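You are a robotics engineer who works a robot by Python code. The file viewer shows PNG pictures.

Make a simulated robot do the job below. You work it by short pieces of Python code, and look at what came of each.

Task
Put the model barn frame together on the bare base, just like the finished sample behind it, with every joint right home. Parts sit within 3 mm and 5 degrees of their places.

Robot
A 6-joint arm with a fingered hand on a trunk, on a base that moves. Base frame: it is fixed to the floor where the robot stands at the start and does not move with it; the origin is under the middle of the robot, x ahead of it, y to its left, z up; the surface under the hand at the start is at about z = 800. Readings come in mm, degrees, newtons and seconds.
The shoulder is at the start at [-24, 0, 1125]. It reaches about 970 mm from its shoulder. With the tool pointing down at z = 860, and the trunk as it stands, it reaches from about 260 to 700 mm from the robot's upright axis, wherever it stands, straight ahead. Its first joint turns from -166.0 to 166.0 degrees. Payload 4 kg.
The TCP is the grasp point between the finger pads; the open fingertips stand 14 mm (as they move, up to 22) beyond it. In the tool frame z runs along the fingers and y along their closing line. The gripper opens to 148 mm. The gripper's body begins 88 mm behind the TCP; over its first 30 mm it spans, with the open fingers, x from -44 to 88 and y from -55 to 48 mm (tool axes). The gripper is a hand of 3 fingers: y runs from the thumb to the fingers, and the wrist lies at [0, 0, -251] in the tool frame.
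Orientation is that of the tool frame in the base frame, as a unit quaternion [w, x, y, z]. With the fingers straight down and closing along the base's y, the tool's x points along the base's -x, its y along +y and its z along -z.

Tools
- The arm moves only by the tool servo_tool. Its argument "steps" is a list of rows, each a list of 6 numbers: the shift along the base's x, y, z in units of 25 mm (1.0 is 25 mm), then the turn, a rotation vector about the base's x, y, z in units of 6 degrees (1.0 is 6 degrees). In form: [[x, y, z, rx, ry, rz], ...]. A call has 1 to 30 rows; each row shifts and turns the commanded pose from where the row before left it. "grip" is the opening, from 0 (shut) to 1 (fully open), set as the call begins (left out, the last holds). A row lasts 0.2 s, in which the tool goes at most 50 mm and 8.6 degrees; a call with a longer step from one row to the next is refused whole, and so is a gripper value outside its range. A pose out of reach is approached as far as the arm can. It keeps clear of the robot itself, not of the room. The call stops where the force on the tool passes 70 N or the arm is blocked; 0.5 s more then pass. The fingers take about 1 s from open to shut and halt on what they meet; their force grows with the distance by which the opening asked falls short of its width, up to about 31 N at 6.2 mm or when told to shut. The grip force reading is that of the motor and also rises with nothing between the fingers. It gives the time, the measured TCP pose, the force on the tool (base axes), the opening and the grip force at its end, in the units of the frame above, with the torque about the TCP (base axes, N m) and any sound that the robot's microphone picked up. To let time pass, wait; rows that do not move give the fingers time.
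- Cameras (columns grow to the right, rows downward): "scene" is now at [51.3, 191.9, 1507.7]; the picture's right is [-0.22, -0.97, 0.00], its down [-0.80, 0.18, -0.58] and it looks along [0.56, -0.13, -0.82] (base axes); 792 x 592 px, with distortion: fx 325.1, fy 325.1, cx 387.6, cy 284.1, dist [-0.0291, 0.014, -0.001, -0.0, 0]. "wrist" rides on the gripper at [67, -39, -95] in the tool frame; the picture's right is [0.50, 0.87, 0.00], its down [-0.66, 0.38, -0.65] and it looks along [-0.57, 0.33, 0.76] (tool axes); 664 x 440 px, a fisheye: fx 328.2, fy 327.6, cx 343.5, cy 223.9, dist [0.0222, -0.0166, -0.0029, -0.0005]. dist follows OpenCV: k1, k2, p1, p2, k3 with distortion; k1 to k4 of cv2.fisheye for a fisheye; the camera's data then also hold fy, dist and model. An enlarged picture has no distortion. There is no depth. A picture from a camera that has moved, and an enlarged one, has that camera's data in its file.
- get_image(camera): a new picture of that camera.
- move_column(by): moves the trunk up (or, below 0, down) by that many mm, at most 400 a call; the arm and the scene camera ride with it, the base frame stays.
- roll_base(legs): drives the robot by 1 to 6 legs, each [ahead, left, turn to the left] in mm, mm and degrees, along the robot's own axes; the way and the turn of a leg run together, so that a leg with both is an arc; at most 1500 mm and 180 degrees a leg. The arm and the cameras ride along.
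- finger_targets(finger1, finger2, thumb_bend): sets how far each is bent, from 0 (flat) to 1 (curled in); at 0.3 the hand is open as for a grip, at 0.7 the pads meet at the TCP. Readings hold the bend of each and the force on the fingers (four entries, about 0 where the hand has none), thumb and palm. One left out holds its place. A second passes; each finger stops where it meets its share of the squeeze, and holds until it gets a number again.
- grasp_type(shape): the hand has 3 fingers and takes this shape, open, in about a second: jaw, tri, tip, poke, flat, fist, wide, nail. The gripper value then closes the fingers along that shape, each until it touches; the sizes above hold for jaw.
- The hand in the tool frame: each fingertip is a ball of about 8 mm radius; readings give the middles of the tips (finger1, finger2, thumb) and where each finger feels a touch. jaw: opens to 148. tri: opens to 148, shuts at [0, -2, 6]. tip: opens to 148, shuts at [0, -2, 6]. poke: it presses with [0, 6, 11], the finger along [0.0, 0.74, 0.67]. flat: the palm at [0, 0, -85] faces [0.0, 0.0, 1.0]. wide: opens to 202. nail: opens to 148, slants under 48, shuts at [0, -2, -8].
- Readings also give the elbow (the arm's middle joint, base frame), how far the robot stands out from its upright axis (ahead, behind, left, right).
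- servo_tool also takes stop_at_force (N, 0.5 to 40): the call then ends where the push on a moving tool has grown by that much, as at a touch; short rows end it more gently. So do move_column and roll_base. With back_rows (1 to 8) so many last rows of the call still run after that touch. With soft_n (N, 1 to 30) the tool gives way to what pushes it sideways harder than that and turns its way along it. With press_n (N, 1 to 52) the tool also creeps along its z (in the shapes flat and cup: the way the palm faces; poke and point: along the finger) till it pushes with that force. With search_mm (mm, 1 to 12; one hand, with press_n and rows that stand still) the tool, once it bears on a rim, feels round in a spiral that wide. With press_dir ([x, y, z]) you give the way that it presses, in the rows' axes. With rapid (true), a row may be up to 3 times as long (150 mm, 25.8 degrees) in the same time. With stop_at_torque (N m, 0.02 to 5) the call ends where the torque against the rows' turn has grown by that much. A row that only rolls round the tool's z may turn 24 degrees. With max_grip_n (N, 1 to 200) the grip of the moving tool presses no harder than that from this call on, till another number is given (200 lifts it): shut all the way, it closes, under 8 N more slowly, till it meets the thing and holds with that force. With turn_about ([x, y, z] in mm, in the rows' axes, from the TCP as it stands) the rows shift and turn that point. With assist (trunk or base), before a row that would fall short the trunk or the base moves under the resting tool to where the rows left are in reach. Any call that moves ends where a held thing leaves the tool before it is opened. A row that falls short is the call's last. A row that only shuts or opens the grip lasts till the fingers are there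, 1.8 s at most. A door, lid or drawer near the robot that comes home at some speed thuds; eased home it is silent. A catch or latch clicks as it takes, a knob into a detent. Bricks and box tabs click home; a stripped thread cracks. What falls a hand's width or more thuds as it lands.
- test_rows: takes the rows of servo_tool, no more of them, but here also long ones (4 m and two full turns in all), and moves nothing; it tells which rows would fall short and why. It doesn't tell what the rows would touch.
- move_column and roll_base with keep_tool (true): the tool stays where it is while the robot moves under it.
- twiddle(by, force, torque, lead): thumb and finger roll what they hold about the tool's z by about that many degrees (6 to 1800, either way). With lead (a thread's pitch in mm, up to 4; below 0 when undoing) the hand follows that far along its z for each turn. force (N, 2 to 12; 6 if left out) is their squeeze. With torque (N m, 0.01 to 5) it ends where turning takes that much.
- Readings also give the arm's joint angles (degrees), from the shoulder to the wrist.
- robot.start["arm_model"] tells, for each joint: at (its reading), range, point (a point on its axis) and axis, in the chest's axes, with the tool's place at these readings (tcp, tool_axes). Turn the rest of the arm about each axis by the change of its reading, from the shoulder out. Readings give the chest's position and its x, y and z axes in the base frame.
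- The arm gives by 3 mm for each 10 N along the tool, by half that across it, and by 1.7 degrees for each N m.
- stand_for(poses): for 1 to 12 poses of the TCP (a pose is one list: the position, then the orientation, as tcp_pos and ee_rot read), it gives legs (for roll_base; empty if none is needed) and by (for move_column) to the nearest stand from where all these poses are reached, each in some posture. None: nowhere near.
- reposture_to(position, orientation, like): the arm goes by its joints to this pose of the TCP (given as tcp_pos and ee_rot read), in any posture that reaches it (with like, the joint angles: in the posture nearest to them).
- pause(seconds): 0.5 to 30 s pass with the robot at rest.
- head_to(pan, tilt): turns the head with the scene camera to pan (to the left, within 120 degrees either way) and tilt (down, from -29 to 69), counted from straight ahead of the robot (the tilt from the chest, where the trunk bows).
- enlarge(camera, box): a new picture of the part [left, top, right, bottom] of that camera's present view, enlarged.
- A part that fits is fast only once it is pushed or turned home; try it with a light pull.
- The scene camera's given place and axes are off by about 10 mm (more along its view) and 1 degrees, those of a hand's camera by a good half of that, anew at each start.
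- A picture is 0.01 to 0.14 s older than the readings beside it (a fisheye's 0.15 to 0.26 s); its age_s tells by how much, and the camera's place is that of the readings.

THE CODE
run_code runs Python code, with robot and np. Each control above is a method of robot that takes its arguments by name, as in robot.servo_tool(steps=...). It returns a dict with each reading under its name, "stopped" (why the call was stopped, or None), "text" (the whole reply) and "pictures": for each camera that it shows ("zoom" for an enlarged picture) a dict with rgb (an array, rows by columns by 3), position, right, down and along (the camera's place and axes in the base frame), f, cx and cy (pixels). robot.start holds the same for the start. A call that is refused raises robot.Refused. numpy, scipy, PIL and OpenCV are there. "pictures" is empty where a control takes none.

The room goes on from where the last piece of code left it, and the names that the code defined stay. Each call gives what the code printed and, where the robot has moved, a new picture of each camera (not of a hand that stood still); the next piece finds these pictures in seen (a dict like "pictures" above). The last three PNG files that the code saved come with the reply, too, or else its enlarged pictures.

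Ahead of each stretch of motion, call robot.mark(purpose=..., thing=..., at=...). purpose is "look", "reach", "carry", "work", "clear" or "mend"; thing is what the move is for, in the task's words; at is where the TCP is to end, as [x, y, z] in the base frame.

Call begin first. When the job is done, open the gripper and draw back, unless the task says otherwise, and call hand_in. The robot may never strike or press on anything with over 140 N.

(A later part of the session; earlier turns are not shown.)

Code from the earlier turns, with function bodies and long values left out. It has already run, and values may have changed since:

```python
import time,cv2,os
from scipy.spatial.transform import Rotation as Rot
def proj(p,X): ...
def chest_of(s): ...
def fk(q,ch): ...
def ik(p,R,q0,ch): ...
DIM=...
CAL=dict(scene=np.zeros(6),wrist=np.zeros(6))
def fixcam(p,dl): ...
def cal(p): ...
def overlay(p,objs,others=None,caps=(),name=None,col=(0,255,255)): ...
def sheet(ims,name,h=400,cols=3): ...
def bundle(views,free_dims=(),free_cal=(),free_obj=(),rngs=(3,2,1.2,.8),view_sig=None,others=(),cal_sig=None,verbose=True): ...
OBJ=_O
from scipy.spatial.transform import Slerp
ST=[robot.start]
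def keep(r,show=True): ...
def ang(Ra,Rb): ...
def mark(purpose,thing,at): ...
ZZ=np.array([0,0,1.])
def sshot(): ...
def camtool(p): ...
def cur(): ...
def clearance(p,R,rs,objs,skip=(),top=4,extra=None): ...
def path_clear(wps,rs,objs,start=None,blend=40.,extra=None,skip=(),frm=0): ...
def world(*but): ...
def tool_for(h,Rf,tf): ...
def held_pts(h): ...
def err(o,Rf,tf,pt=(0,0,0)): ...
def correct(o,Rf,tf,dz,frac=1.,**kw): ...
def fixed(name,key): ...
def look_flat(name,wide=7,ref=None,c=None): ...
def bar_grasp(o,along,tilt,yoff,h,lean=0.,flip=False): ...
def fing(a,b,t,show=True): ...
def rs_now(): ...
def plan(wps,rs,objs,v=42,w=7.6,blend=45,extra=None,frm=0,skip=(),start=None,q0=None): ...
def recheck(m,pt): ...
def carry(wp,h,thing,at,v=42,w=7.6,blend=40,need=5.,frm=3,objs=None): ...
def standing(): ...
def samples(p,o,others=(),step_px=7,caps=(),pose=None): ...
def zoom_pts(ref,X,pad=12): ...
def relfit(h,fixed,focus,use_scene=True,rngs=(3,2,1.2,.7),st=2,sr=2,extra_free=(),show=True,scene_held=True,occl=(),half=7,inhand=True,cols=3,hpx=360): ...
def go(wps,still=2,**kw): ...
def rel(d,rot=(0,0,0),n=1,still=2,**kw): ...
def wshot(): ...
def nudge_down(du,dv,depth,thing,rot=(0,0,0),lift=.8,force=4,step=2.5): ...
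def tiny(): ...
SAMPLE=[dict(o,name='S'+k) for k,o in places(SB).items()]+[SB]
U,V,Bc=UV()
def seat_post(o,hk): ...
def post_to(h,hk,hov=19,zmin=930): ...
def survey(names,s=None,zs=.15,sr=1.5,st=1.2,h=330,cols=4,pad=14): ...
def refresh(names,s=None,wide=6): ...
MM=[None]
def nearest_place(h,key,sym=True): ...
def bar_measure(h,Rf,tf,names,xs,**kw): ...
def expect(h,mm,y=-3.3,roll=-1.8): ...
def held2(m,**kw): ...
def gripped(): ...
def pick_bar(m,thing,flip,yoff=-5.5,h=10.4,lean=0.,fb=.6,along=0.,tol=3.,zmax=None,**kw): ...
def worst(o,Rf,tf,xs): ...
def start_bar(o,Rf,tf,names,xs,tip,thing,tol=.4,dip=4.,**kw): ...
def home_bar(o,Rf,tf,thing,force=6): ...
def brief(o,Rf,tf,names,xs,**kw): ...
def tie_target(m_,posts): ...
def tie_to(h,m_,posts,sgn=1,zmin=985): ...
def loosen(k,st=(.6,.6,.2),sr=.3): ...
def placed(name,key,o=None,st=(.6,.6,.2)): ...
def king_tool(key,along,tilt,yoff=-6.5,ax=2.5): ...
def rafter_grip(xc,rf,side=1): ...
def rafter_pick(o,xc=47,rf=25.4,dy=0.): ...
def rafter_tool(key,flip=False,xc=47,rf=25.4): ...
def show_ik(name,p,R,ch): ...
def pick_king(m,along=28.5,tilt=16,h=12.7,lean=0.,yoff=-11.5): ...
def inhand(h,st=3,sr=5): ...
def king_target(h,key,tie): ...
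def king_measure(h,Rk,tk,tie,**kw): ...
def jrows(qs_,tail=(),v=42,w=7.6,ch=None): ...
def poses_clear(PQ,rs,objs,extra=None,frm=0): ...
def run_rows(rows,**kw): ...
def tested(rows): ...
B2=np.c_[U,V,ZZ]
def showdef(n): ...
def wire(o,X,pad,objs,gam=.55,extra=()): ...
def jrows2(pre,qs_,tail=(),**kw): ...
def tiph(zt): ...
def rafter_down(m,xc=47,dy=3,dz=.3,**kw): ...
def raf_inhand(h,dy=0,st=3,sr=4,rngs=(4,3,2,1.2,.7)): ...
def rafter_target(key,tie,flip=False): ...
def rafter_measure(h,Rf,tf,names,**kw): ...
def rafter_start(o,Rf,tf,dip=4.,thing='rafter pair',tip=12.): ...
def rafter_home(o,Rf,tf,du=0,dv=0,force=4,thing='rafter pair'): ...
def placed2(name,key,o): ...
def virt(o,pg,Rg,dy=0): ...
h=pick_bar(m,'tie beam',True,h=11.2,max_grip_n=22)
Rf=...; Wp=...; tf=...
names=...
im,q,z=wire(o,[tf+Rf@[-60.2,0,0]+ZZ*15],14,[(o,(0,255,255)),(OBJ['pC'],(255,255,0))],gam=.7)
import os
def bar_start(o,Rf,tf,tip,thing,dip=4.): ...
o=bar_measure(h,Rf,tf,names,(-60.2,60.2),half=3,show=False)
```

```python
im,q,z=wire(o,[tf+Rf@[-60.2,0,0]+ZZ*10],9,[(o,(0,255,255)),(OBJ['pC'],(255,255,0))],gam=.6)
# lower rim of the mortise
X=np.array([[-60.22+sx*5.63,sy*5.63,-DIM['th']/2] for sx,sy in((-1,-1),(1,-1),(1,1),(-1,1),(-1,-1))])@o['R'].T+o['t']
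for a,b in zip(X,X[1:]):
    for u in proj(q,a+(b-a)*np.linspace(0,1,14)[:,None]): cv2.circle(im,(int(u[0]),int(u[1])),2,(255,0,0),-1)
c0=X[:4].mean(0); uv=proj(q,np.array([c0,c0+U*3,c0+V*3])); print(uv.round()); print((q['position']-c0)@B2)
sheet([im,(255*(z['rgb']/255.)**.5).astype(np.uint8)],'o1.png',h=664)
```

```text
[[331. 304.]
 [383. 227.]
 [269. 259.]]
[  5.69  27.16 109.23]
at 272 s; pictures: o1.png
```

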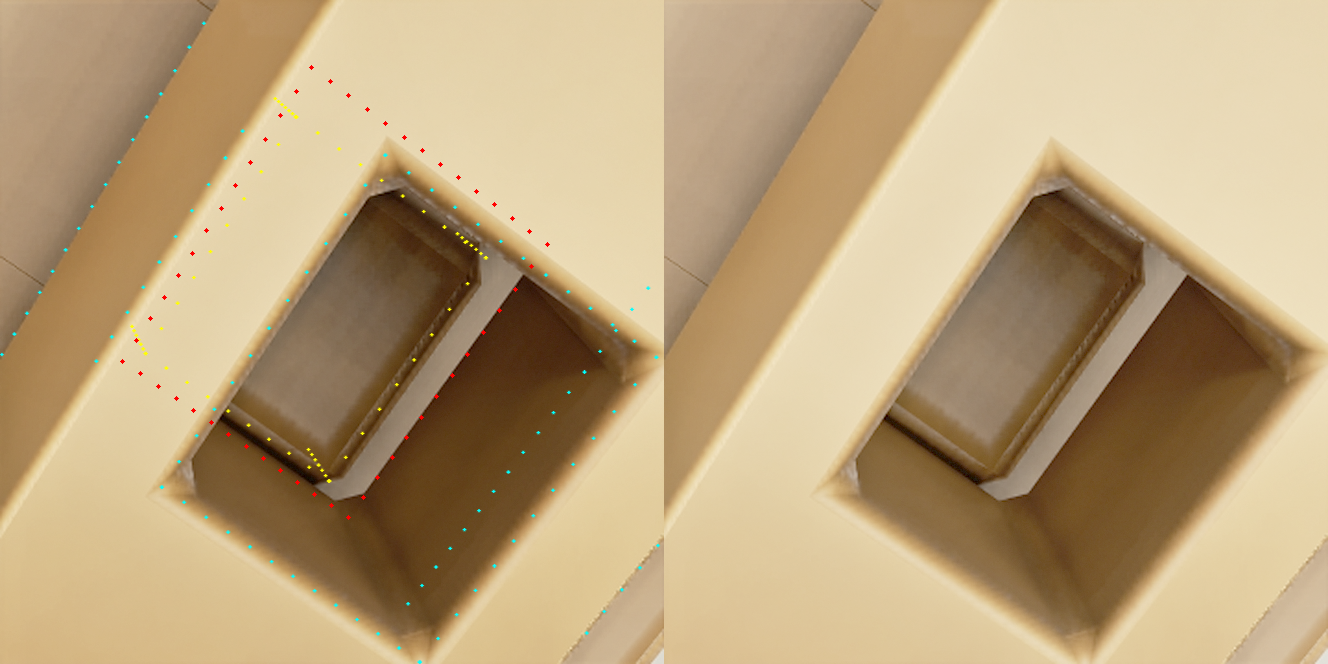

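```python
dd=nudge_down(-.2,.7,3.0,'tie beam',lift=1.6,force=3,step=2.3)
r=keep(robot.servo_tool(steps=[[0.]*6]*2),False); print(r['force'],r['wrist_torque'])
h.update(Rt=o['Rt'],tt=o['tt'],off=o['off'])
o=bar_measure(h,Rf,tf,names,(-60.2,60.2),half=3,show=False)
im,q,z=wire(o,[tf+Rf@[-60.2,0,0]+ZZ*10],9,[(o,(0,255,255)),(OBJ['pC'],(255,255,0))],gam=.6)
sheet([im]+[o['ims'][i] for i in(-2,-1)],'o1.png',h=400,cols=4)
```

```text
went [ 1.7  0.4 -3.5] F [-1.1, -1.2, 0.0] no stop
[-0.1, -0.6, -0.5] [0.03, -0.02, 0.0]
  at -60.2 to go [-0.33 -0.32 -5.23]  at 60.2 to go [-0.34 -0.52 -4.31]  turn [-0.31  0.44  0.09]
at 274 s; pictures: scene, wrist, o1.png
```

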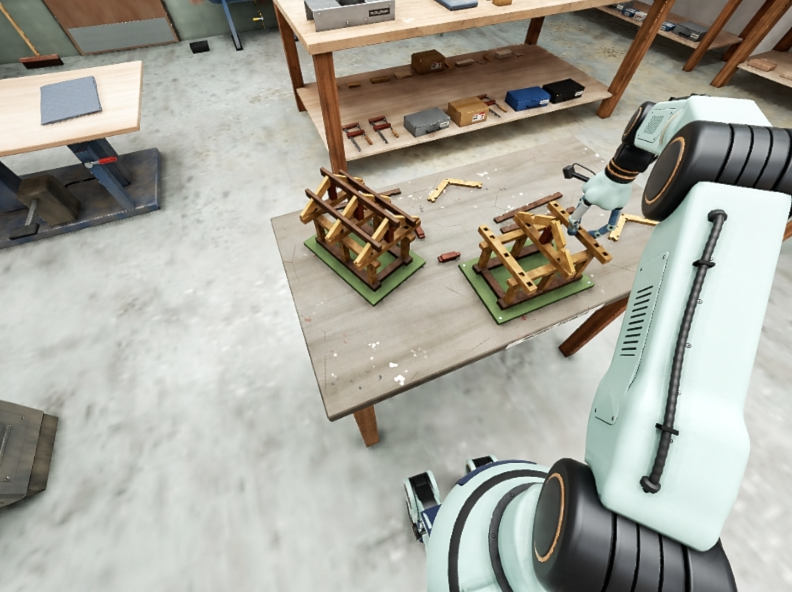

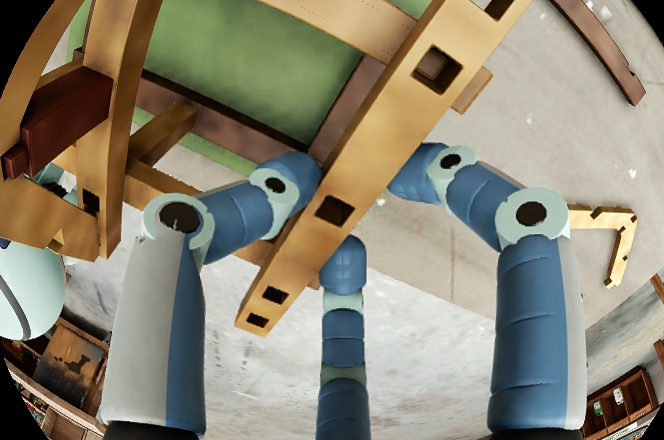

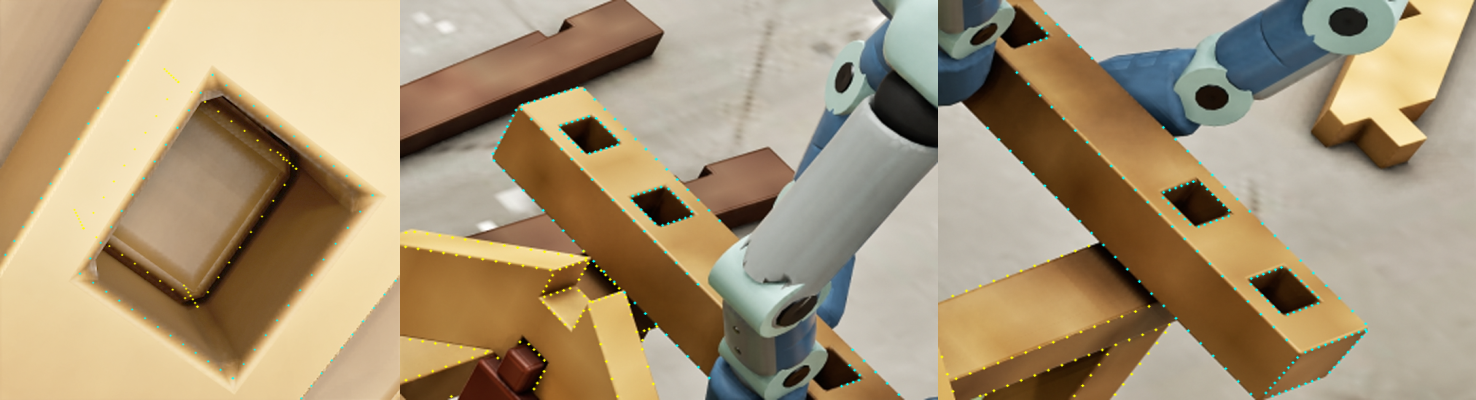

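```python
home_bar(o,Rf,tf,'tie beam')
h.update(Rt=o['Rt'],tt=o['tt'],off=o['off'])
o=bar_measure(h,Rf,tf,names,(-60.2,60.2),half=3,show=False)
sheet([o['ims'][i] for i in(0,-2,-1)],'o1.png',h=330,cols=4)
placed('tA','tieR',o)
s=sshot(); print(OBJ['k2']['xyw'],OBJ['k1']['xyw'])
pg,Rg=bar_grasp(OBJ['k2'],33,9,-11.5,11.0); p0,R0=cur(); sl=Slerp([0,1],Rot.from_matrix([R0,Rg])); print(ang(R0,Rg))
wp=[(p0+[0,0,70],R0),(Wp(440,-200,1050),sl(.2).as_matrix()),(Wp(520,-70,1040),sl(.7).as_matrix()),(pg+[0,-25,130],Rg),(pg+[0,-8,42],Rg)]
qs,inf,c=plan(wp,[34]*3,world(),blend=40,frm=2)
```

```text
[0.7, 0.3, 0.1] stopped in row 3: th
  at -60.2 to go [-0.14 -0.24 -1.01]  at 60.2 to go [-0.14 -0.21 -0.64]  turn [ 0.03  0.18 -0.01]
[511.83 157.76 102.79] [ 638.46  251.75 -167.11]
87.52454692765022
{'err': 0.0, 'margin': [126.0, 68.0, 53.0, 153.0, 37.0, 132.0], 'maxstep': 5.0, 'n': 17, 'end': [5.0, 48.0, 0.0, 76.0, -11.0, 48.0, -3.0]} 
  [('tA', (11.2, 'f2tip', '2/48')), ('StieR', (14.5, 'f1p', '47/48')), ('SpurlinF', (17.4, 'cam', '47/48')), ('SrafterR', (20.7, 'palm', '48/48')), ('tC', (21.6, 'thtip', '39/48'))]
at 276 s; pictures: scene, wrist, o1.png
```

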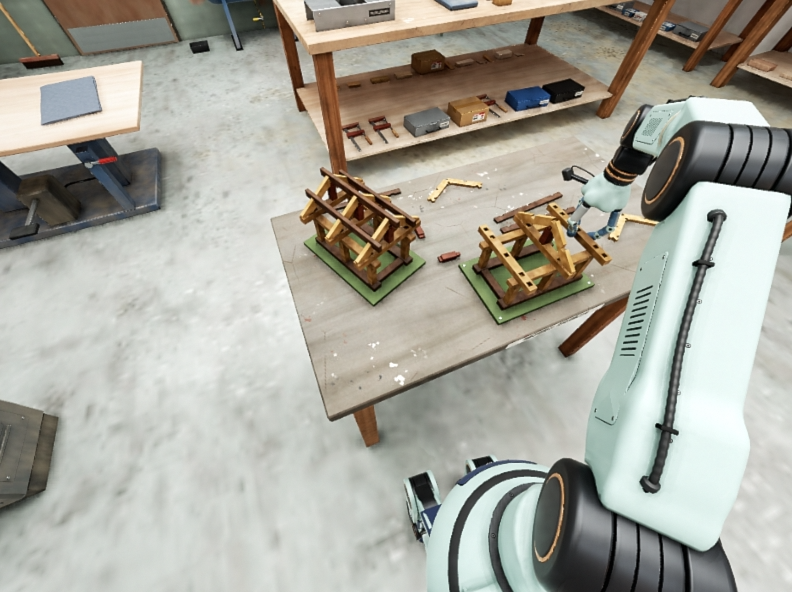

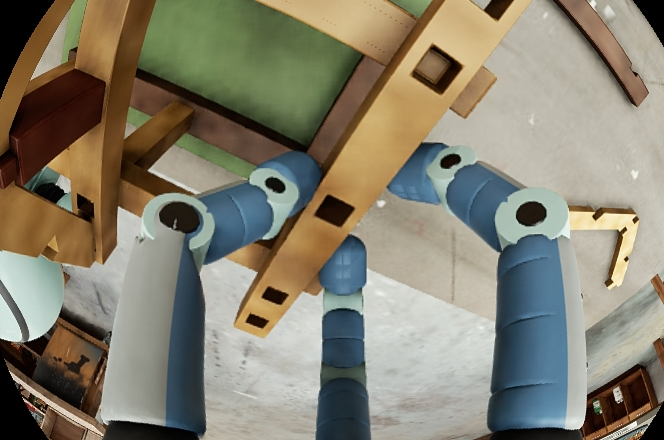

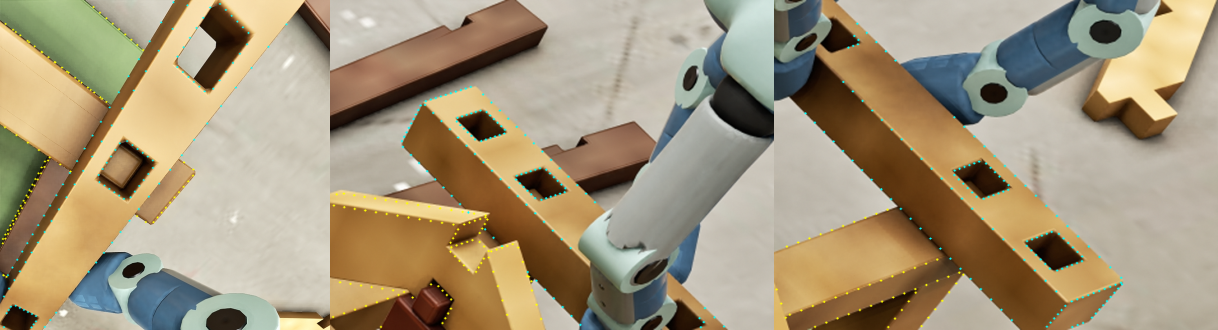

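```python
mark('clear','tie beam',p0+[0,0,25]); r=keep(robot.servo_tool(steps=[[0.]*6]*2+[[0,0,.4,0,0,0],[0,0,.6,0,0,0]],grip=.38),False); print(r['force'],r['finger forces'],r['stopped'])
if not r['stopped']:
    wp[-2]=(pg+V*-28+ZZ*130,Rg); wp[-1]=(pg+V*-10+ZZ*42,Rg); qs,inf,c=plan(wp,[30]*3,world(),blend=40,frm=1)
    if c[0][1][0]>10:
        mark('reach','king post',pg); r=go(wp,grip=.3,v=42,w=7.6,blend=40,show=False); print(r['force'],r['stopped'],r['joint angles'])
        fing(.675,.675,.56)
        m=look_flat('k2')
        w=wshot(); s=sshot(); zs=zoom_pts(s,[cur()[0],cur()[0]+[0,0,220]],70)
        sheet([m['im'],overlay(w,SAMPLE,caps=w['caps']),overlay(zs,SAMPLE,caps=s['caps'])],'o1.png',h=440)
```

```text
[0.7, 0.0, -0.7] [0.0, 0.1, 0.1, 0.1, 0.1, 0.1] None
{'err': 0.0, 'margin': [125.0, 69.0, 53.0, 153.0, 37.0, 132.0], 'maxstep': 4.0, 'n': 17, 'end': [5.0, 48.0, 0.0, 75.0, -11.0, 48.0, -3.0]} 
  [('SpurlinF', (16.3, 'cam', '45/46')), ('StieR', (17.0, 'f1p', '46/46')), ('tC', (19.3, 'thtip', '37/46')), ('SrafterR', (21.8, 'palm', '46/46')), ('tA', (23.5, 'f2tip', '1/46'))]
[1.1, 0.1, 0.3] None [4.7, 48.3, 0.0, 75.2, -11.3, 47.8, -2.6]
F [0.2, -0.5, -0.6] {'bend': [0.66, 0.67, 0.56], 'finger forces': [0.1, 0.0, 0.1, 0.0, 0.0, 0.0], 'fingertips': [[13.4, 6.8, 5.7], [-12.8, 7.5, 6.9], [0.0, -34.2, 5.9]], 'touch': None}
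fit: [('w209', 'k2', 129, 0.14)]
k2 shift [-0.4  1.3  0.1] table 799.8
at 283 s; pictures: scene, wrist, o1.png
```

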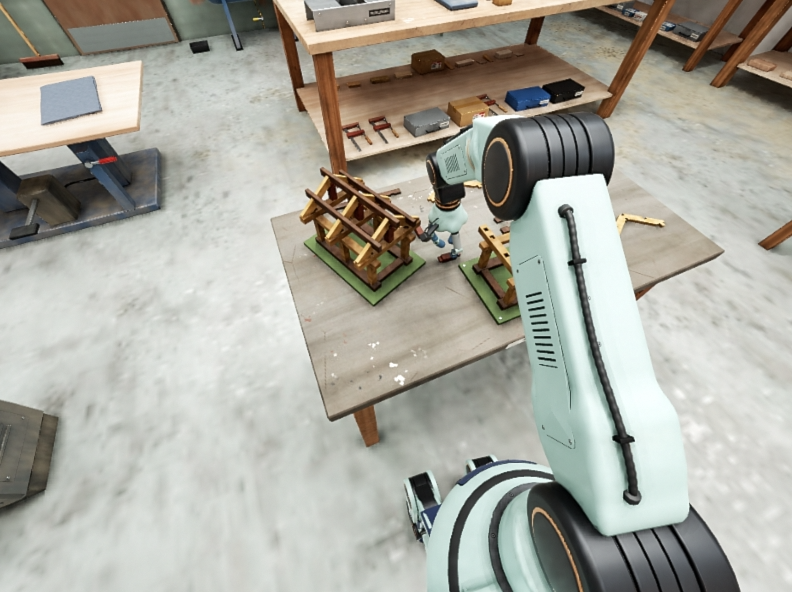

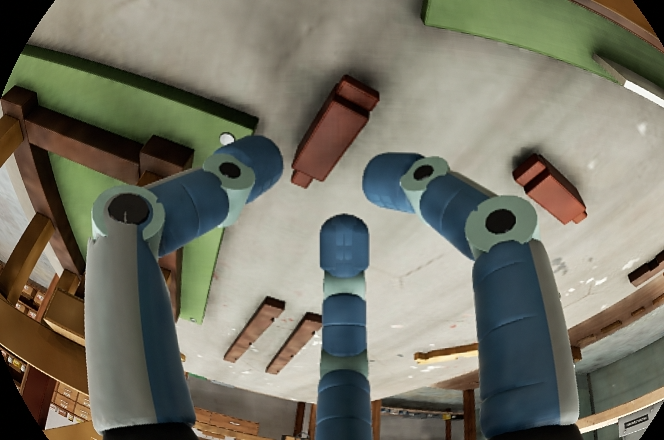

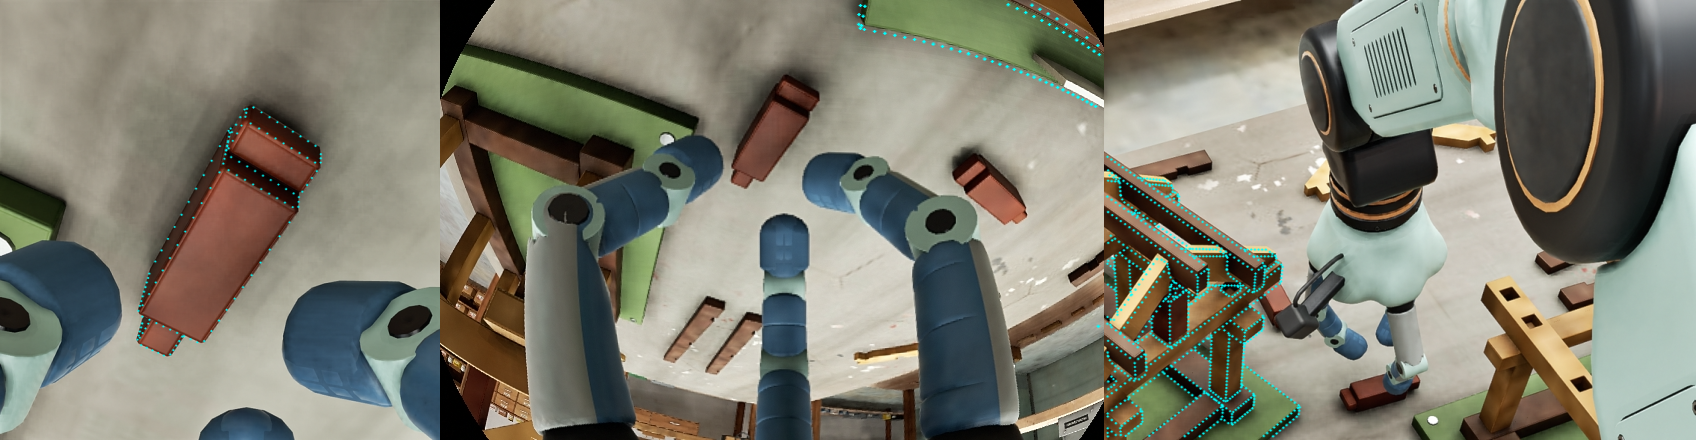

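```python
def pick_king2(m,along,tilt,h,lean,yoff=-11.5,side=-4):
    pg,Rg=bar_grasp(m,along,tilt,yoff,h,lean=lean); wp=[(pg+[0,0,20]+V*side,Rg),(pg,Rg)]
    c=path_clear(wp,rs_now(),world(m['name']),None,8,None,(),0); print(c)
    if min(x[1][0] for x in c if x[0]!='table')<4: print('NOT MOVED'); return
    mark('reach','king post',pg); r=go(wp,v=14,blend=8,show=False,max_grip_n=18,stop_at_force=3); print('F',r['force'],'ff',r['finger forces'],r['stopped'])
    mm=recheck(m,(along,0,0)); p,R=camtool(wshot()); Ht=[(p+R@[T[0],T[1],6])[2]-mm['zt'] for T in ST[0]['fingertips']]; print('tip heights',np.round(Ht,1)); MM[0]=mm
    if r['stopped']: sheet([mm['im']],'o1.png',h=330); return
    if Ht[0]>10.4: rel([0,0,9.2-Ht[0]],show=False); mm=recheck(mm,(along,0,0)); MM[0]=mm
    if abs(mm['g'][1]-yoff)<2.5 and abs(mm['g'][0])<3.5:
        fing(None,None,.8)
        if gripped(): return expect(mm,mm,y=-8,roll=0)
    sheet([mm['im']],'o1.png',h=330); print('NOT GRIPPED')
h=pick_king2(m,33,9,11.2,0)
if h:
    h=inhand(h); sheet([h['im']],'o1.png',h=330)
    Rk,tk=king_target(h,'kingR','tA'); pi_,Ri=tool_for(h,Rk,tk); ch=chest_of(ST[0]); show_ik('goal',pi_,Ri,ch); print(ST[0]['joint angles'],(Ri.T@B2).round(2)); print(clearance(pi_,Ri,[19,19,34],world('k2')))
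```

```text
[('table', (-0.1, 'f1tip', '4/4')), ('StieR', (5.5, 'palm', '4/4')), ('SrafterR', (13.3, 'palm', '2/4')), ('SplateF', (15.8, 'cam', '4/4')), ('SpurlinF', (18.8, 'cam', '0/4'))]
F [-0.8, 0.5, -0.7] ff [0.1, 0.0, 0.0, 0.1, 0.1, 0.0] None
fit: [('w212', 'k2', 128, 0.11)]
grasp point in tool [  2.5 -11.2   8.5] tip height 11.7 axis [ 0.99  0.   -0.16]
tip heights [ 9.8 13.7 11.7]
F [0.3, -1.8, 1.5] {'bend': [0.67, 0.67, 0.64], 'finger forces': [5.9, 4.9, 0.1, 0.0, 10.3, 0.0], 'fingertips': [[12.2, 6.2, 6.6], [-12.8, 7.5, 6.9], [-0.4, -21.8, 7.0]], 'touch': [[11.4, 0.3, 7.0], [-12.3, 0.6, 6.5], [0.2, -16.5, 7.1]]}
fit: [('w214', 'k2', 84, 0.13)]
in hand [-30.   -6.7  13.2] axis [ 0.99  0.01 -0.15] turned 2.2
goal [ 394. -248.] [([56, 50, 103, 114, 77, -67], 38), ([56, 50, 103, -66, -77, 113], 38)]
[4.1, 52.2, 0.0, 74.6, -12.0, 44.7, -1.0] [[ 0.15  0.01  0.99]
 [-0.04 -1.    0.01]
 [ 0.99 -0.04 -0.15]]
[('l2', (2.5, 'f2m')), ('tA', (3.4, 'f2d')), ('pF', (11.8, 'f2p')), ('r3', (33.9, 'thm'))]
at 286 s; pictures: scene, wrist, o1.png
```

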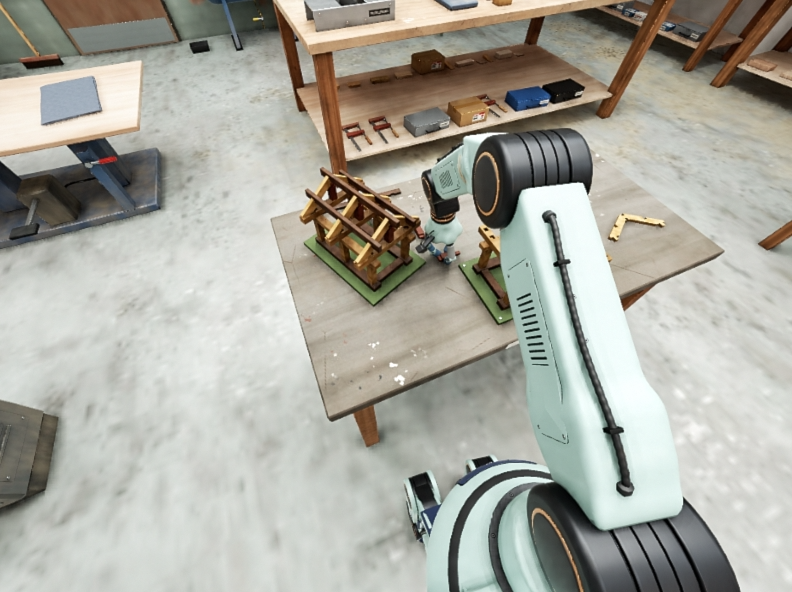

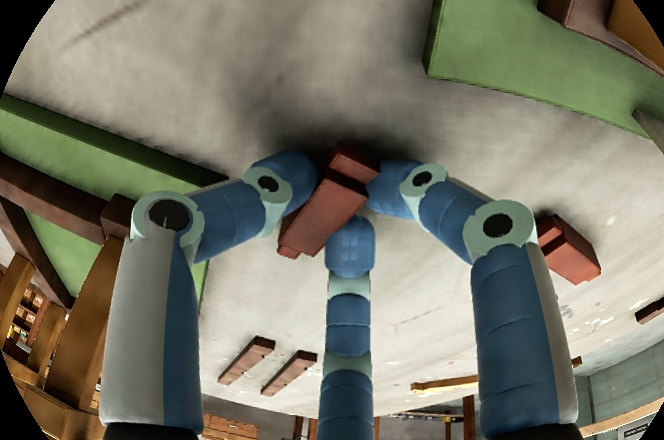

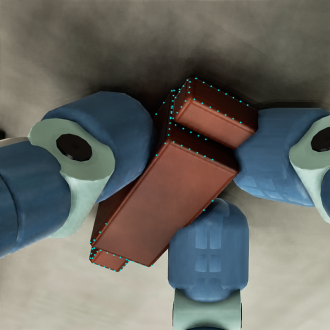

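```python
h=expect(MM[0],MM[0],y=-8,roll=0); Rk,tk=king_target(h,'kingR','tA'); pi_,Ri=tool_for(h,Rk,tk); print(h['tt'].round(1),clearance(pi_,Ri,[19,19,34],world('k2')),clearance(pi_,Ri,rs_now(),world('k2')))
p0,R0=cur(); a1=p0+ZZ*22-V*4; a2=p0+ZZ*120-V*32+U*10
q2=ik(a2,R0,ST[0]['joint angles'],ch)[0]; qb=ik(pi_+ZZ*70-U*8,Ri,[56,50,0,103,114,77,-67],ch)[0]; print(q2.round(),qb.round())
for f,dq1,dq3 in ((.3,-12,0),(.3,-16,0),(.4,-14,0),(.4,-18,0),(.5,-18,0),(.3,-12,-8)):
    qm=q2+(qb-q2)*f; qm[1]+=dq1; qm[3]+=dq3
    rows,PQ,qq=jrows2([(a1,R0),(a2,R0)],[qm,qb],[(pi_+[0,0,20],Ri)]); print(f,dq1,len(rows),PQ[0][:,2].max().round(),[x for x in poses_clear(PQ,rs_now(),world('k2'),held_pts(h),frm=6)])
tiny()
```

```text
[-30.1  -8.1  14.3] [('l2', (4.5, 'f2m')), ('tA', (5.3, 'f2d')), ('pF', (15.4, 'f2p')), ('r3', (37.7, 'thm'))] [('l2', (5.1, 'f2m')), ('tA', (5.5, 'f2d')), ('pF', (15.1, 'f2m')), ('r3', (40.1, 'thm'))]
[ 7. 44.  0. 69. -9. 58. -8.] [ 59.  42.   0. 104. 108.  76. -59.]
0.3 -12 23 1039.0 [('r3', (-3.9, 'held', '110/136')), ('tC', (4.9, 'held', '26/136')), ('tA', (12.6, 'held', '136/136')), ('SpurlinF', (14.5, 'cam', '6/136'))]
0.3 -16 23 1067.0 [('r3', (4.3, 'held', '111/136')), ('tA', (12.6, 'held', '136/136')), ('SpurlinF', (14.5, 'cam', '6/136')), ('tC', (16.0, 'held', '23/136'))]
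0.4 -14 22 1052.0 [('tC', (0.3, 'held', '27/136')), ('r3', (5.0, 'held', '111/136')), ('tA', (12.6, 'held', '136/136')), ('SpurlinF', (14.5, 'cam', '6/136'))]
0.4 -18 22 1091.0 [('tC', (9.7, 'held', '25/136')), ('tA', (12.6, 'held', '136/136')), ('SpurlinF', (14.5, 'cam', '6/136')), ('r3', (14.9, 'held', '111/136'))]
0.5 -18 22 1102.0 [('tC', (0.7, 'held', '27/136')), ('tA', (9.9, 'held', '136/136')), ('SpurlinF', (14.5, 'cam', '6/136')), ('r3', (23.1, 'held', '112/136'))]
0.3 -12 22 1074.0 [('r3', (8.7, 'held', '109/136')), ('tA', (12.6, 'held', '136/136')), ('SpurlinF', (14.5, 'cam', '6/136')), ('StieR', (24.2, 'f1p', '6/136'))]
at 286 s; pictures: o1.png
```

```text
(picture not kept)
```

```python
Rj=lambda s,qa_,qb_: fk(qa_+(qb_-qa_)*s,ch)[1]
wp=[(a1,R0),(a2,R0),(Wp(540,-25,1030),Rj(.2,q2,qb)),(Wp(470,-130,1078),Rj(.58,q2,qb)),(Wp(400,-235,1066),Rj(.94,q2,qb)),(pi_+ZZ*55-U*3,Ri),(pi_+ZZ*20,Ri)]
qs,inf,c=plan(wp,rs_now(),world('k2'),42,7.6,40,extra=held_pts(h),frm=4)
if c[0][1][0]>8 and inf['maxstep']<25:
    r=carry(wp,h,'king post',pi_,need=8,frm=4); print(r['joint angles'])
    if gripped():
        def king_measure2(h,Rk,tk,tie,names,**kw):
            o=relfit(h,['base',tie]+names,[[tk,tk+[0,0,22]]],occl=standing(),extra_free=(tie,),**kw); tk[:2]=OBJ[tie]['t'][:2]; err(o,Rk,tk,(-12.8,0,0)); return o
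        o=king_measure2(h,Rk,tk,'tA',['l1','l2','tB','r3'],half=5); sheet(o['ims'],'o1.png',h=330,cols=4)
```

```text
{'err': 0.0, 'margin': [106.0, 66.0, 45.0, 54.0, 29.0, 109.0], 'maxstep': 9.0, 'n': 23, 'end': [57.0, 48.0, 0.0, 102.0, 110.0, 77.0, -63.0]} 
  [('tA', (7.2, 'held', '65/65')), ('SpurlinF', (15.6, 'cam', '5/65')), ('StieR', (21.1, 'f1p', '4/65')), ('l2', (24.1, 'f2m', '65/65')), ('pF', (24.3, 'f2m', '65/65'))]
at 286 s; pictures: none, as the robot has not moved
```

```python
def king_measure2(h,Rk,tk,tie,names,**kw):
    o=relfit(h,['base',tie]+names,[[tk,tk+[0,0,22]]],occl=standing(),extra_free=(tie,),**kw); tk[:2]=OBJ[tie]['t'][:2]; err(o,Rk,tk,(-12.8,0,0)); return o
r=carry(wp,h,'king post',pi_,need=6,frm=4); print(r['joint angles'])
if gripped():
    o=king_measure2(h,Rk,tk,'tA',['l1','l2','tB','r3'],half=5); sheet(o['ims'],'o1.png',h=330,cols=4)
```

```text
{'err': 0.0, 'margin': [106.0, 66.0, 45.0, 54.0, 29.0, 109.0], 'maxstep': 9.0, 'n': 23, 'end': [57.0, 48.0, 0.0, 102.0, 110.0, 77.0, -63.0]} 
  [('tA', (7.2, 'held', '65/65')), ('SpurlinF', (15.6, 'cam', '5/65')), ('StieR', (21.1, 'f1p', '4/65')), ('l2', (24.1, 'f2m', '65/65')), ('pF', (24.3, 'f2m', '65/65'))]
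F [0.0, 0.3, -0.5] ff [5.5, 5.2, 0.1, 0.0, 10.5, 0.0] left [ 0.5 -2.5 -0.2] None
[57.0, 47.9, 0.0, 102.4, 110.5, 76.6, -63.7]
res [(93, 0.09), (57, 0.08), (45, 0.13), (44, 0.09), (96, 0.09), (123, 0.08), (58, 0.17), (627, 0.21), (81, 0.08), (94, 0.21), (122, 0.16), (136, 0.28), (111, 0.24), (60, 0.85), (99, 0.3), (36, 0.13), (31, 0.17), (116, 0.17), (120, 0.38)] off [-0.6 -1.  -2.8] in hand [-30.1 -10.6  13. ] moved [ 0.  -2.6 -1.3] 5.4
to go (u,v,z) [  2.43  -4.33 -17.66] turn (u,v,z) [ 0.   -1.5   5.09]
at 292 s; pictures: scene, wrist, o1.png
```

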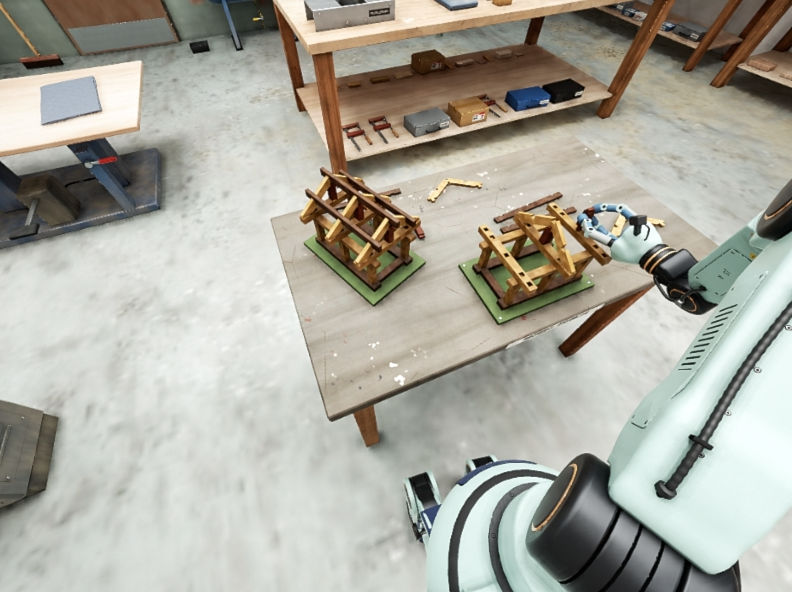

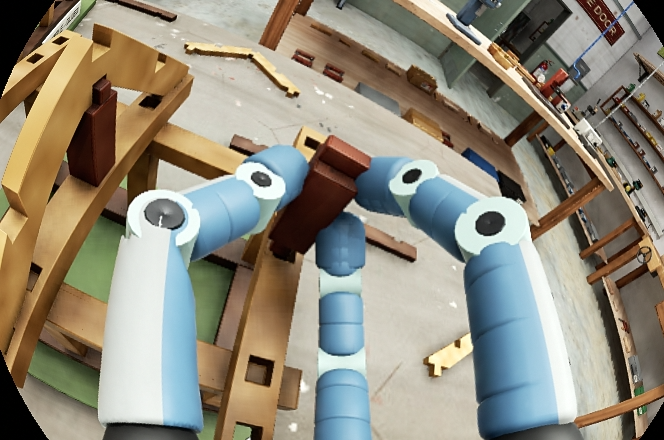

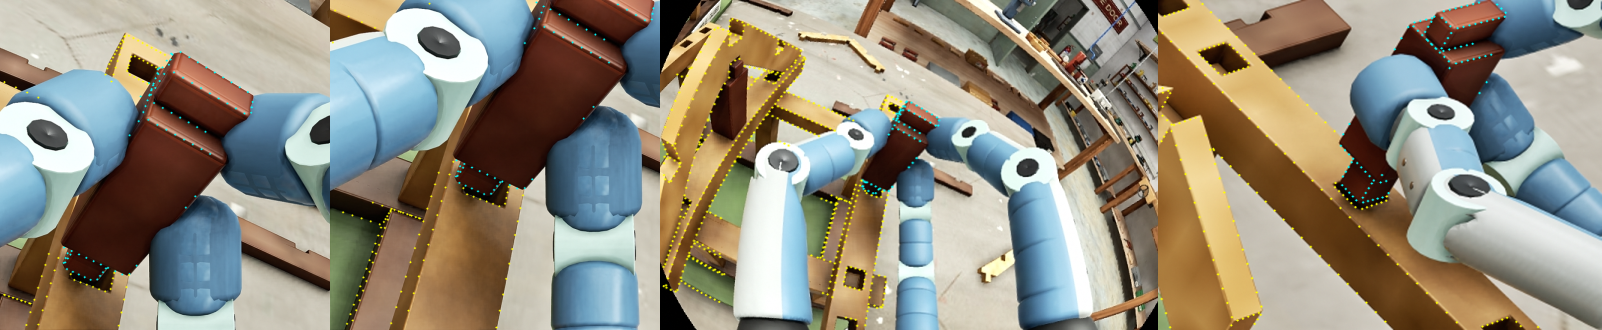

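```python
h.update(Rt=o['Rt'],tt=o['tt'],off=o['off']); pi_,Ri=tool_for(h,Rk,tk); print(clearance(pi_,Ri,[19,19,34],world('k2')))
mark('carry','king post',pi_); r=correct(o,Rk,tk,15.2,n=3,show=False); print(r['force'])
o=king_measure2(h,Rk,tk,'tA',['l1','l2','tB','r3'],half=3)
im,q,z=wire(o,[tk+[0,0,4]],14,[(o,(0,255,255)),(OBJ['tA'],(255,255,0))])
sheet([im,(255*(z['rgb']/255.)**.55).astype(np.uint8),o['ims'][-1]],'o1.png',h=520)
```

```text
[('tA', (8.2, 'f2d')), ('l2', (8.5, 'f2m')), ('pF', (23.3, 'f2m')), ('r3', (45.1, 'thm'))]
move [ 3.58 -4.19 -2.67] [ 0.43 -1.44  5.09]
[-0.5, 0.0, -0.3]
res [(90, 0.18), (65, 0.13), (65, 0.07), (46, 0.13), (86, 0.15), (126, 0.07), (58, 0.16), (619, 0.21), (78, 0.08), (93, 0.21), (122, 0.15), (136, 0.29), (111, 0.23), (98, 0.57), (78, 0.29), (36, 0.09), (35, 0.27), (108, 0.19), (108, 0.41)] off [ 0.7 -1.6 -3.2] in hand [-30.3 -11.2  10.1] moved [-0.2 -0.6 -2.9] 3.7
to go (u,v,z) [  2.83   0.18 -15.14] turn (u,v,z) [-0.21 -3.15  2.  ]
at 293 s; pictures: scene, wrist, o1.png
```

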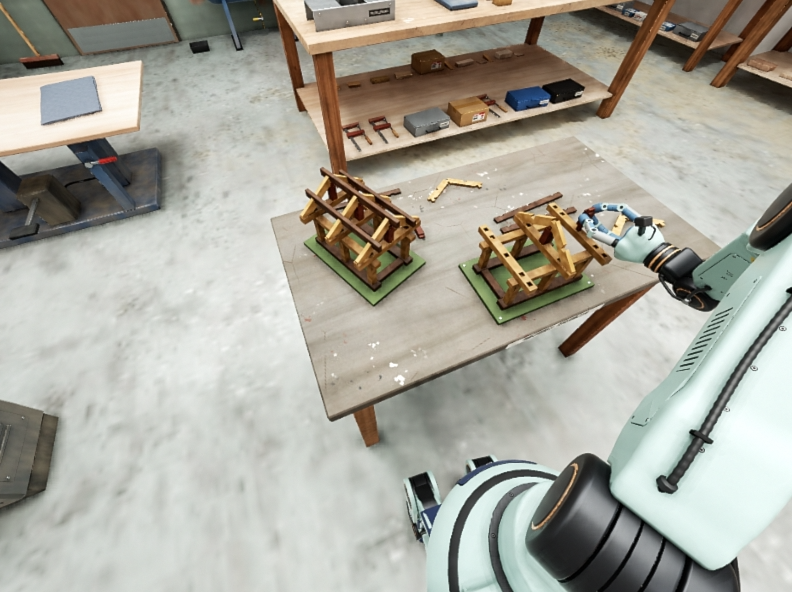

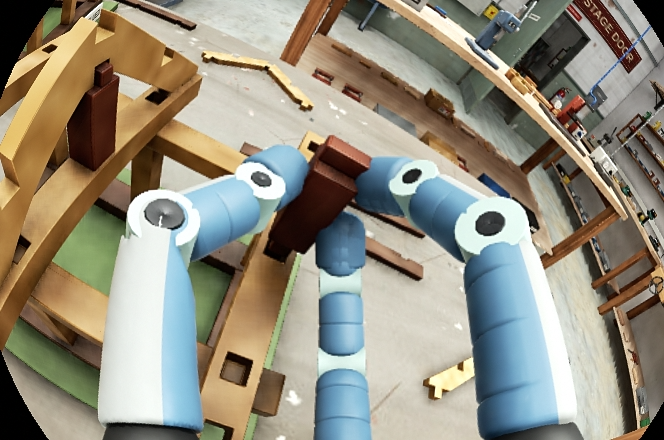

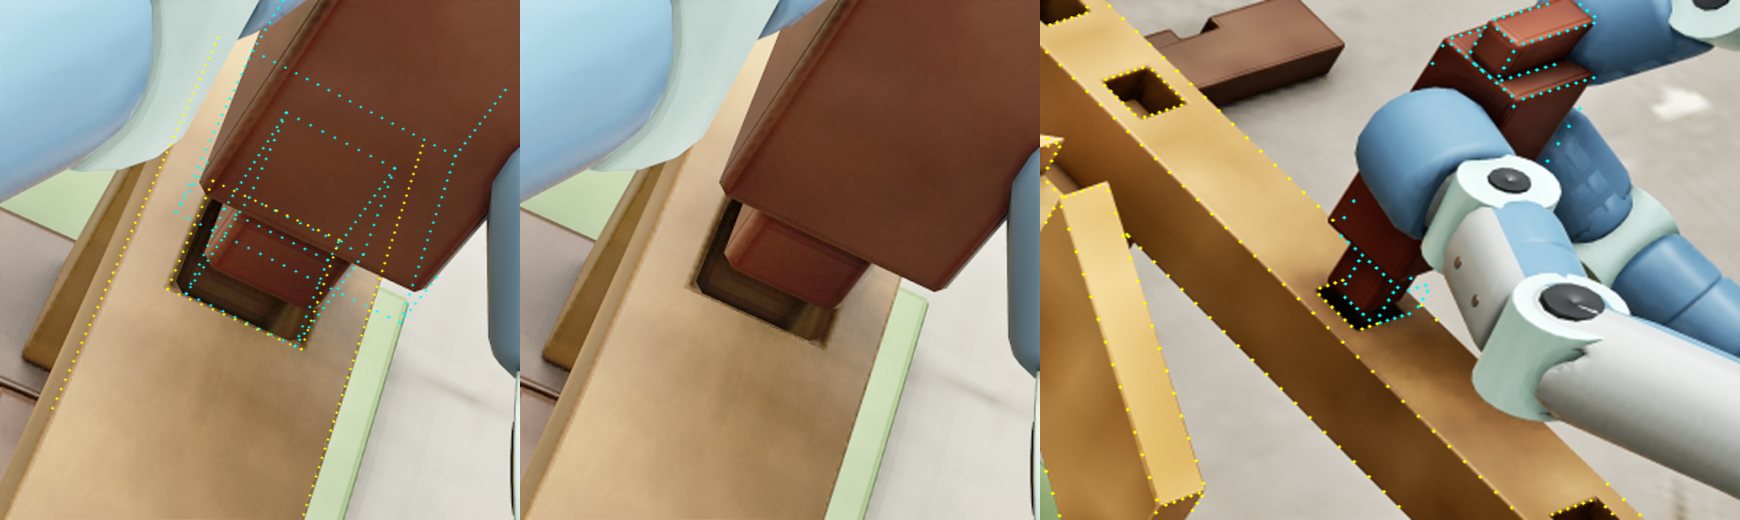

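```python
for n in ['samples','search','gradmaps','tipcaps','zoom_obj','sshot']: showdef(n)
def king_refit(o,h,tie,tk,st=.8,sr=1.5,rngs=(1.5,1,.6),scene=True,gam=.5):
    """second pass on brightened close-ups, held part starting from the in-hand pose h"""
    pw,Rt=o['tool']; k=dict(h); k['R']=Rt@h['Rt']; k['t']=pw+Rt@h['tt']; k['c']=[15,0,0]; k['prior']=(k['R'].copy(),k['t'].copy(),st,np.full(3,sr)); T=OBJ[tie]; w=o['w']; vs=[]
    refs=[(w,[tk+ZZ*5],17),(w,[k['t']+k['R']@[45,0,0]],16)]
    if scene:
        s=o.get('s') or sshot(); sv=[v for v in o['VD'] if v!=w['vid']]; s['vid']=sv[0]; s['caps']=[(a+o['off'],b+o['off'],r_) for a,b,r_ in s['caps']]; refs+=[(s,[tk,tk+ZZ*62],24)]
    for ref,X,pad in refs:
        z=zoom_pts(ref,X,pad); z['rgb']=(255*(z['rgb']/255.)**gam).astype(np.uint8); vs.append((z,[k,T]))
    oth=[k]+[OBJ[n] for n in standing()]
    r=bundle(vs,free_obj=[k],rngs=rngs,view_sig=(.4,.1),others=oth,verbose=True,VD0={v:np.zeros(6) for v in o['VD']}) if False else None
    vs=[(dict(z,**{kk:fixcam(cal(z),o['VD'][z['vid']])[kk] for kk in('position','right','down','along')},cam='id'),ob) for z,ob in vs]; CAL['id']=np.zeros(6)
    r=bundle(vs,free_obj=[k],rngs=rngs,view_sig=(.5,.05),others=oth,verbose=True)
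    ims=[]
    for z,_ in vs:
        q=fixcam(z,r['VD'][z['vid']]); im=np.ascontiguousarray(z['rgb']).copy()
        for ob,col in((k,(0,255,255)),(T,(255,255,0))):
            for u in samples(q,ob,oth,step_px=9,caps=z['caps'])[2]: cv2.circle(im,(int(round(u[0]*8)),int(round(u[1]*8))),14,col,-1,cv2.LINE_AA,3)
        ims.append(im)
    k['tool']=o['tool']; k['Rt']=Rt.T@k['R']; k['tt']=(k['t']-pw)@Rt; k['off']=o['off']; k['VD']=o['VD']; k['w']=w; k['ims']=ims
    print('in hand',k['tt'].round(1),'moved',(k['tt']-h['tt']).round(1),round(ang(k['Rt'],h['Rt']),1)); return k
k=king_refit(o,h,'tA',tk); err(k,Rk,tk,(-12.8,0,0)); sheet(k['ims'],'o1.png',h=560)
```

```text
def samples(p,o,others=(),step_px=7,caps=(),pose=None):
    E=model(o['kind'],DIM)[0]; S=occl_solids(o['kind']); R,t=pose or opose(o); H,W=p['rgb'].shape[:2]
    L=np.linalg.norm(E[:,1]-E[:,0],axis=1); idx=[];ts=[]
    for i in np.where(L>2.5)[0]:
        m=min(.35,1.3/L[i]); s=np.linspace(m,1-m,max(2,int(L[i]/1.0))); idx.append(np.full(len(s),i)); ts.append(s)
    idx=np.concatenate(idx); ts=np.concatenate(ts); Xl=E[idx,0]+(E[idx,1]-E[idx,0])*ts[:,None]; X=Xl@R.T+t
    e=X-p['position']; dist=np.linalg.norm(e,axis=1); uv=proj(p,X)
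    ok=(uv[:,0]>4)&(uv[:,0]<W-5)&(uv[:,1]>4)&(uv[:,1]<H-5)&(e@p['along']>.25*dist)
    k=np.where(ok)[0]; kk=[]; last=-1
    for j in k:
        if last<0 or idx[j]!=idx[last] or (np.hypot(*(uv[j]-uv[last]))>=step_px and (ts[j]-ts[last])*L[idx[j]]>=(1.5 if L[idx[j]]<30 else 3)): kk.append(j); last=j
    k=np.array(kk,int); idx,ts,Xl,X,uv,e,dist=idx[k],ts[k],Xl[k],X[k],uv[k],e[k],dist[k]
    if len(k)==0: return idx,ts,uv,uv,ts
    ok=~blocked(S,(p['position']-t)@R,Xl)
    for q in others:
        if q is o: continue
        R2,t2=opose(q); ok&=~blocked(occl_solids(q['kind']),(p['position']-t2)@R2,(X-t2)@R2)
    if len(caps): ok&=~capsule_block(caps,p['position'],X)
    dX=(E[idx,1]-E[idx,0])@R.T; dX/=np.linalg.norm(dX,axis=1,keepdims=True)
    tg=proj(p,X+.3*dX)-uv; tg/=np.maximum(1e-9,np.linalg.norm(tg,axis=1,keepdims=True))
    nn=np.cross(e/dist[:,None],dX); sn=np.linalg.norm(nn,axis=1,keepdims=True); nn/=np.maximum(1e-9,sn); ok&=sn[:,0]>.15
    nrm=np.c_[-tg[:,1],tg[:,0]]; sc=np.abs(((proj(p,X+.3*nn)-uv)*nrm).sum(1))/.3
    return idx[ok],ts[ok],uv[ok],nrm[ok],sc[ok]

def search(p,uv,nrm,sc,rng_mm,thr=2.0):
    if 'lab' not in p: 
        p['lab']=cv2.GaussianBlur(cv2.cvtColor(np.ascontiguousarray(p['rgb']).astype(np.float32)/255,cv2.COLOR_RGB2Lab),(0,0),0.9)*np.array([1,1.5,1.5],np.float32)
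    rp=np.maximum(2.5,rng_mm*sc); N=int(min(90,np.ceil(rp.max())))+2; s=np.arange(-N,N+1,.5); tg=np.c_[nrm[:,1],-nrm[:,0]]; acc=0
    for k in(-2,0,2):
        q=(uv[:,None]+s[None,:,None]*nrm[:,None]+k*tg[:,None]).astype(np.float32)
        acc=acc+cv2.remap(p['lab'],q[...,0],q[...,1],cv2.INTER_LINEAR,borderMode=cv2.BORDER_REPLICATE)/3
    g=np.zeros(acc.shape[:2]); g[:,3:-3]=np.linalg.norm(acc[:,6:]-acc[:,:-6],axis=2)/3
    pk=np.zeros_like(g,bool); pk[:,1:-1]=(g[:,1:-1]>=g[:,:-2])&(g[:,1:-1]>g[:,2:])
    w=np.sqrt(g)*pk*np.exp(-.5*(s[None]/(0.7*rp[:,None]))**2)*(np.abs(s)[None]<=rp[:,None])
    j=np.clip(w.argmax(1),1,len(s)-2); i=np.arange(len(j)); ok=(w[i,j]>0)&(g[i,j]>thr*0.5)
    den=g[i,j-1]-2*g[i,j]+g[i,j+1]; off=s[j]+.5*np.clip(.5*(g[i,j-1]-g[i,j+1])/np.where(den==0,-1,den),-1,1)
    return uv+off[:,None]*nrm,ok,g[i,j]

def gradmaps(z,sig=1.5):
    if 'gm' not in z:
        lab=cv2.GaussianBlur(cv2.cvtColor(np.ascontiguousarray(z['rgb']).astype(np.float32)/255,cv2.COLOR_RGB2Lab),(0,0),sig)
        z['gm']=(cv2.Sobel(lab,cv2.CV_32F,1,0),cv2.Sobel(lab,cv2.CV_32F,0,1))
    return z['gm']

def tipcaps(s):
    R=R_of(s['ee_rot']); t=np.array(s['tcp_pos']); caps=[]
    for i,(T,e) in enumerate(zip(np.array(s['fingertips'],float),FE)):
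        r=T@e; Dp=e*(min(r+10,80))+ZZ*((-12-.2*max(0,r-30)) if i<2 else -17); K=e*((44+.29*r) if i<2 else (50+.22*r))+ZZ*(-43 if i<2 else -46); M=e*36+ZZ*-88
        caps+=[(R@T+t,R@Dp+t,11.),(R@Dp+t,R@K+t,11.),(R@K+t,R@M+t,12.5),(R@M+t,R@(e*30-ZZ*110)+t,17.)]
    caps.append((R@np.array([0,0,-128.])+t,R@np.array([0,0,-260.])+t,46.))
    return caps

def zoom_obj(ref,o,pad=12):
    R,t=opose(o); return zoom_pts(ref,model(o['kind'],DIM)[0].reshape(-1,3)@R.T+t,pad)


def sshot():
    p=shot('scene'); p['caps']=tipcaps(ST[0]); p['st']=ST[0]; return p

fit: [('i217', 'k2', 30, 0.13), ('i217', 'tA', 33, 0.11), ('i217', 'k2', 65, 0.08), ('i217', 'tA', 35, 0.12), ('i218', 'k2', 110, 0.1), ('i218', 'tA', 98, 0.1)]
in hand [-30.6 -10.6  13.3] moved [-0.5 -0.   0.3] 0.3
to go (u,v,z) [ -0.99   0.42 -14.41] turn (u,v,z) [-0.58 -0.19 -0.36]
at 293 s; pictures: o1.png
```

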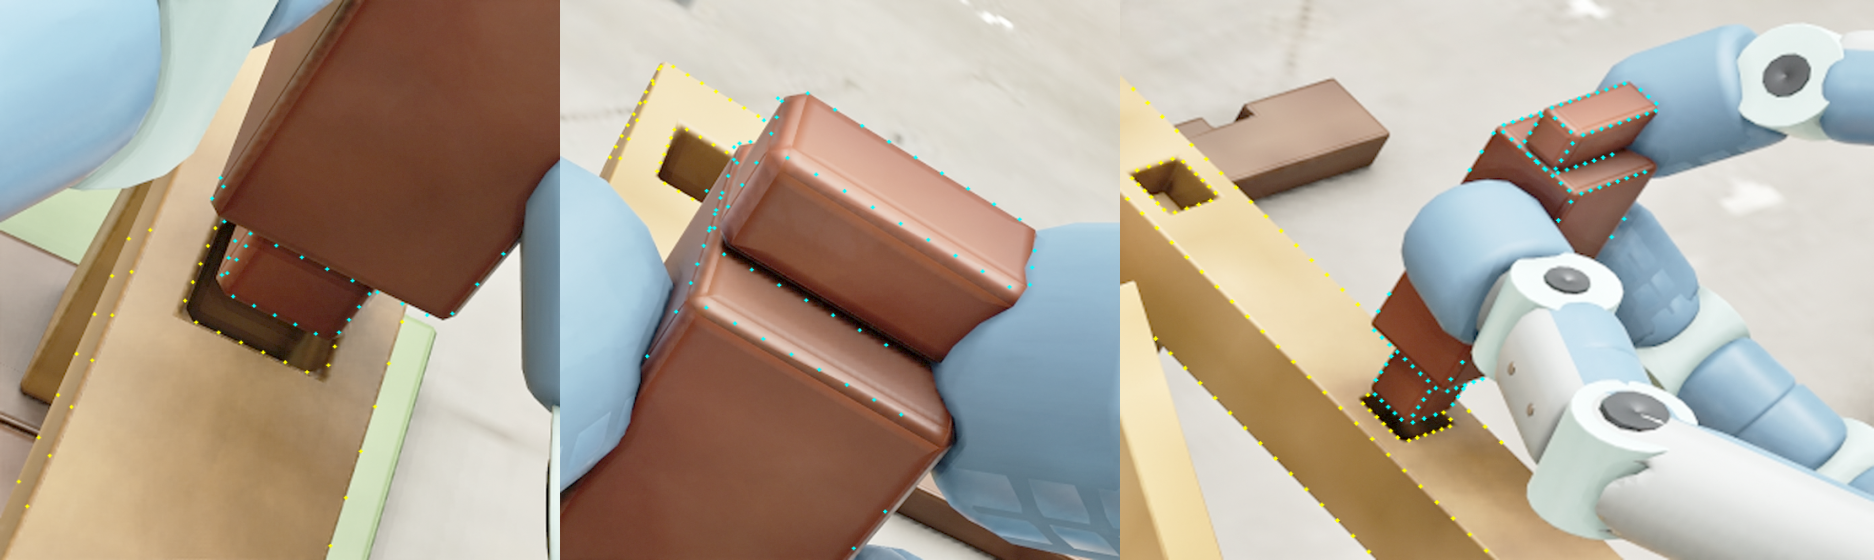

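```python
def insert2(o,Rf,tf,thing,over=3.5,force=4,step=3.):
    pw,Rt=o['tool']; Rn_=Rf@o['Rt'].T; dp=tf-Rn_@o['tt']-pw; dr=np.degrees(Rot.from_matrix(Rn_@Rt.T).as_rotvec()); p0=cur()[0]
    gap=-dp[2]; rest=gap+over; n=int(np.ceil(rest/step)); rows=[list(np.r_[dp[:2],0]/25)+list(dr/6),[0.]*6]+[[0,0,-rest/n/25,0,0,0]]*n
    mark('work',thing,p0+dp); r=keep(robot.servo_tool(steps=rows,stop_at_force=force),False); down=p0[2]-cur()[0][2]
    print('gap',round(gap,1),'went down',round(down,1),'F',r['force'],(r['stopped'] or 'no stop')[:18]); return gap-down
h.update(Rt=k['Rt'],tt=k['tt'],off=k['off'])
left=insert2(k,Rk,tk,'king post')
o=relfit(h,['base','tA','l1','l2','tB','r3'],[[tk,tk+[0,0,22]]],occl=standing(),inhand=False,half=3,show=False)
k=king_refit(o,h,'tA',tk,st=1.5); err(k,Rk,tk,(-12.8,0,0)); sheet(k['ims'],'o1.png',h=460)
```

```text
gap 14.3 went down 14.8 F [-0.4, 0.4, 0.7] stopped in row 8: 
fit: [('i220', 'k2', 11, 0.07), ('i220', 'tA', 9, 0.03), ('i220', 'k2', 64, 0.1), ('i220', 'tA', 52, 0.14), ('i221', 'k2', 92, 0.12), ('i221', 'tA', 78, 0.07)]
in hand [-29.9 -10.5  13.2] moved [ 0.7  0.1 -0.1] 0.8
to go (u,v,z) [-0.37  0.83 -0.3 ] turn (u,v,z) [ 0.67  0.54 -0.1 ]
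at 295 s; pictures: scene, wrist, o1.png
```

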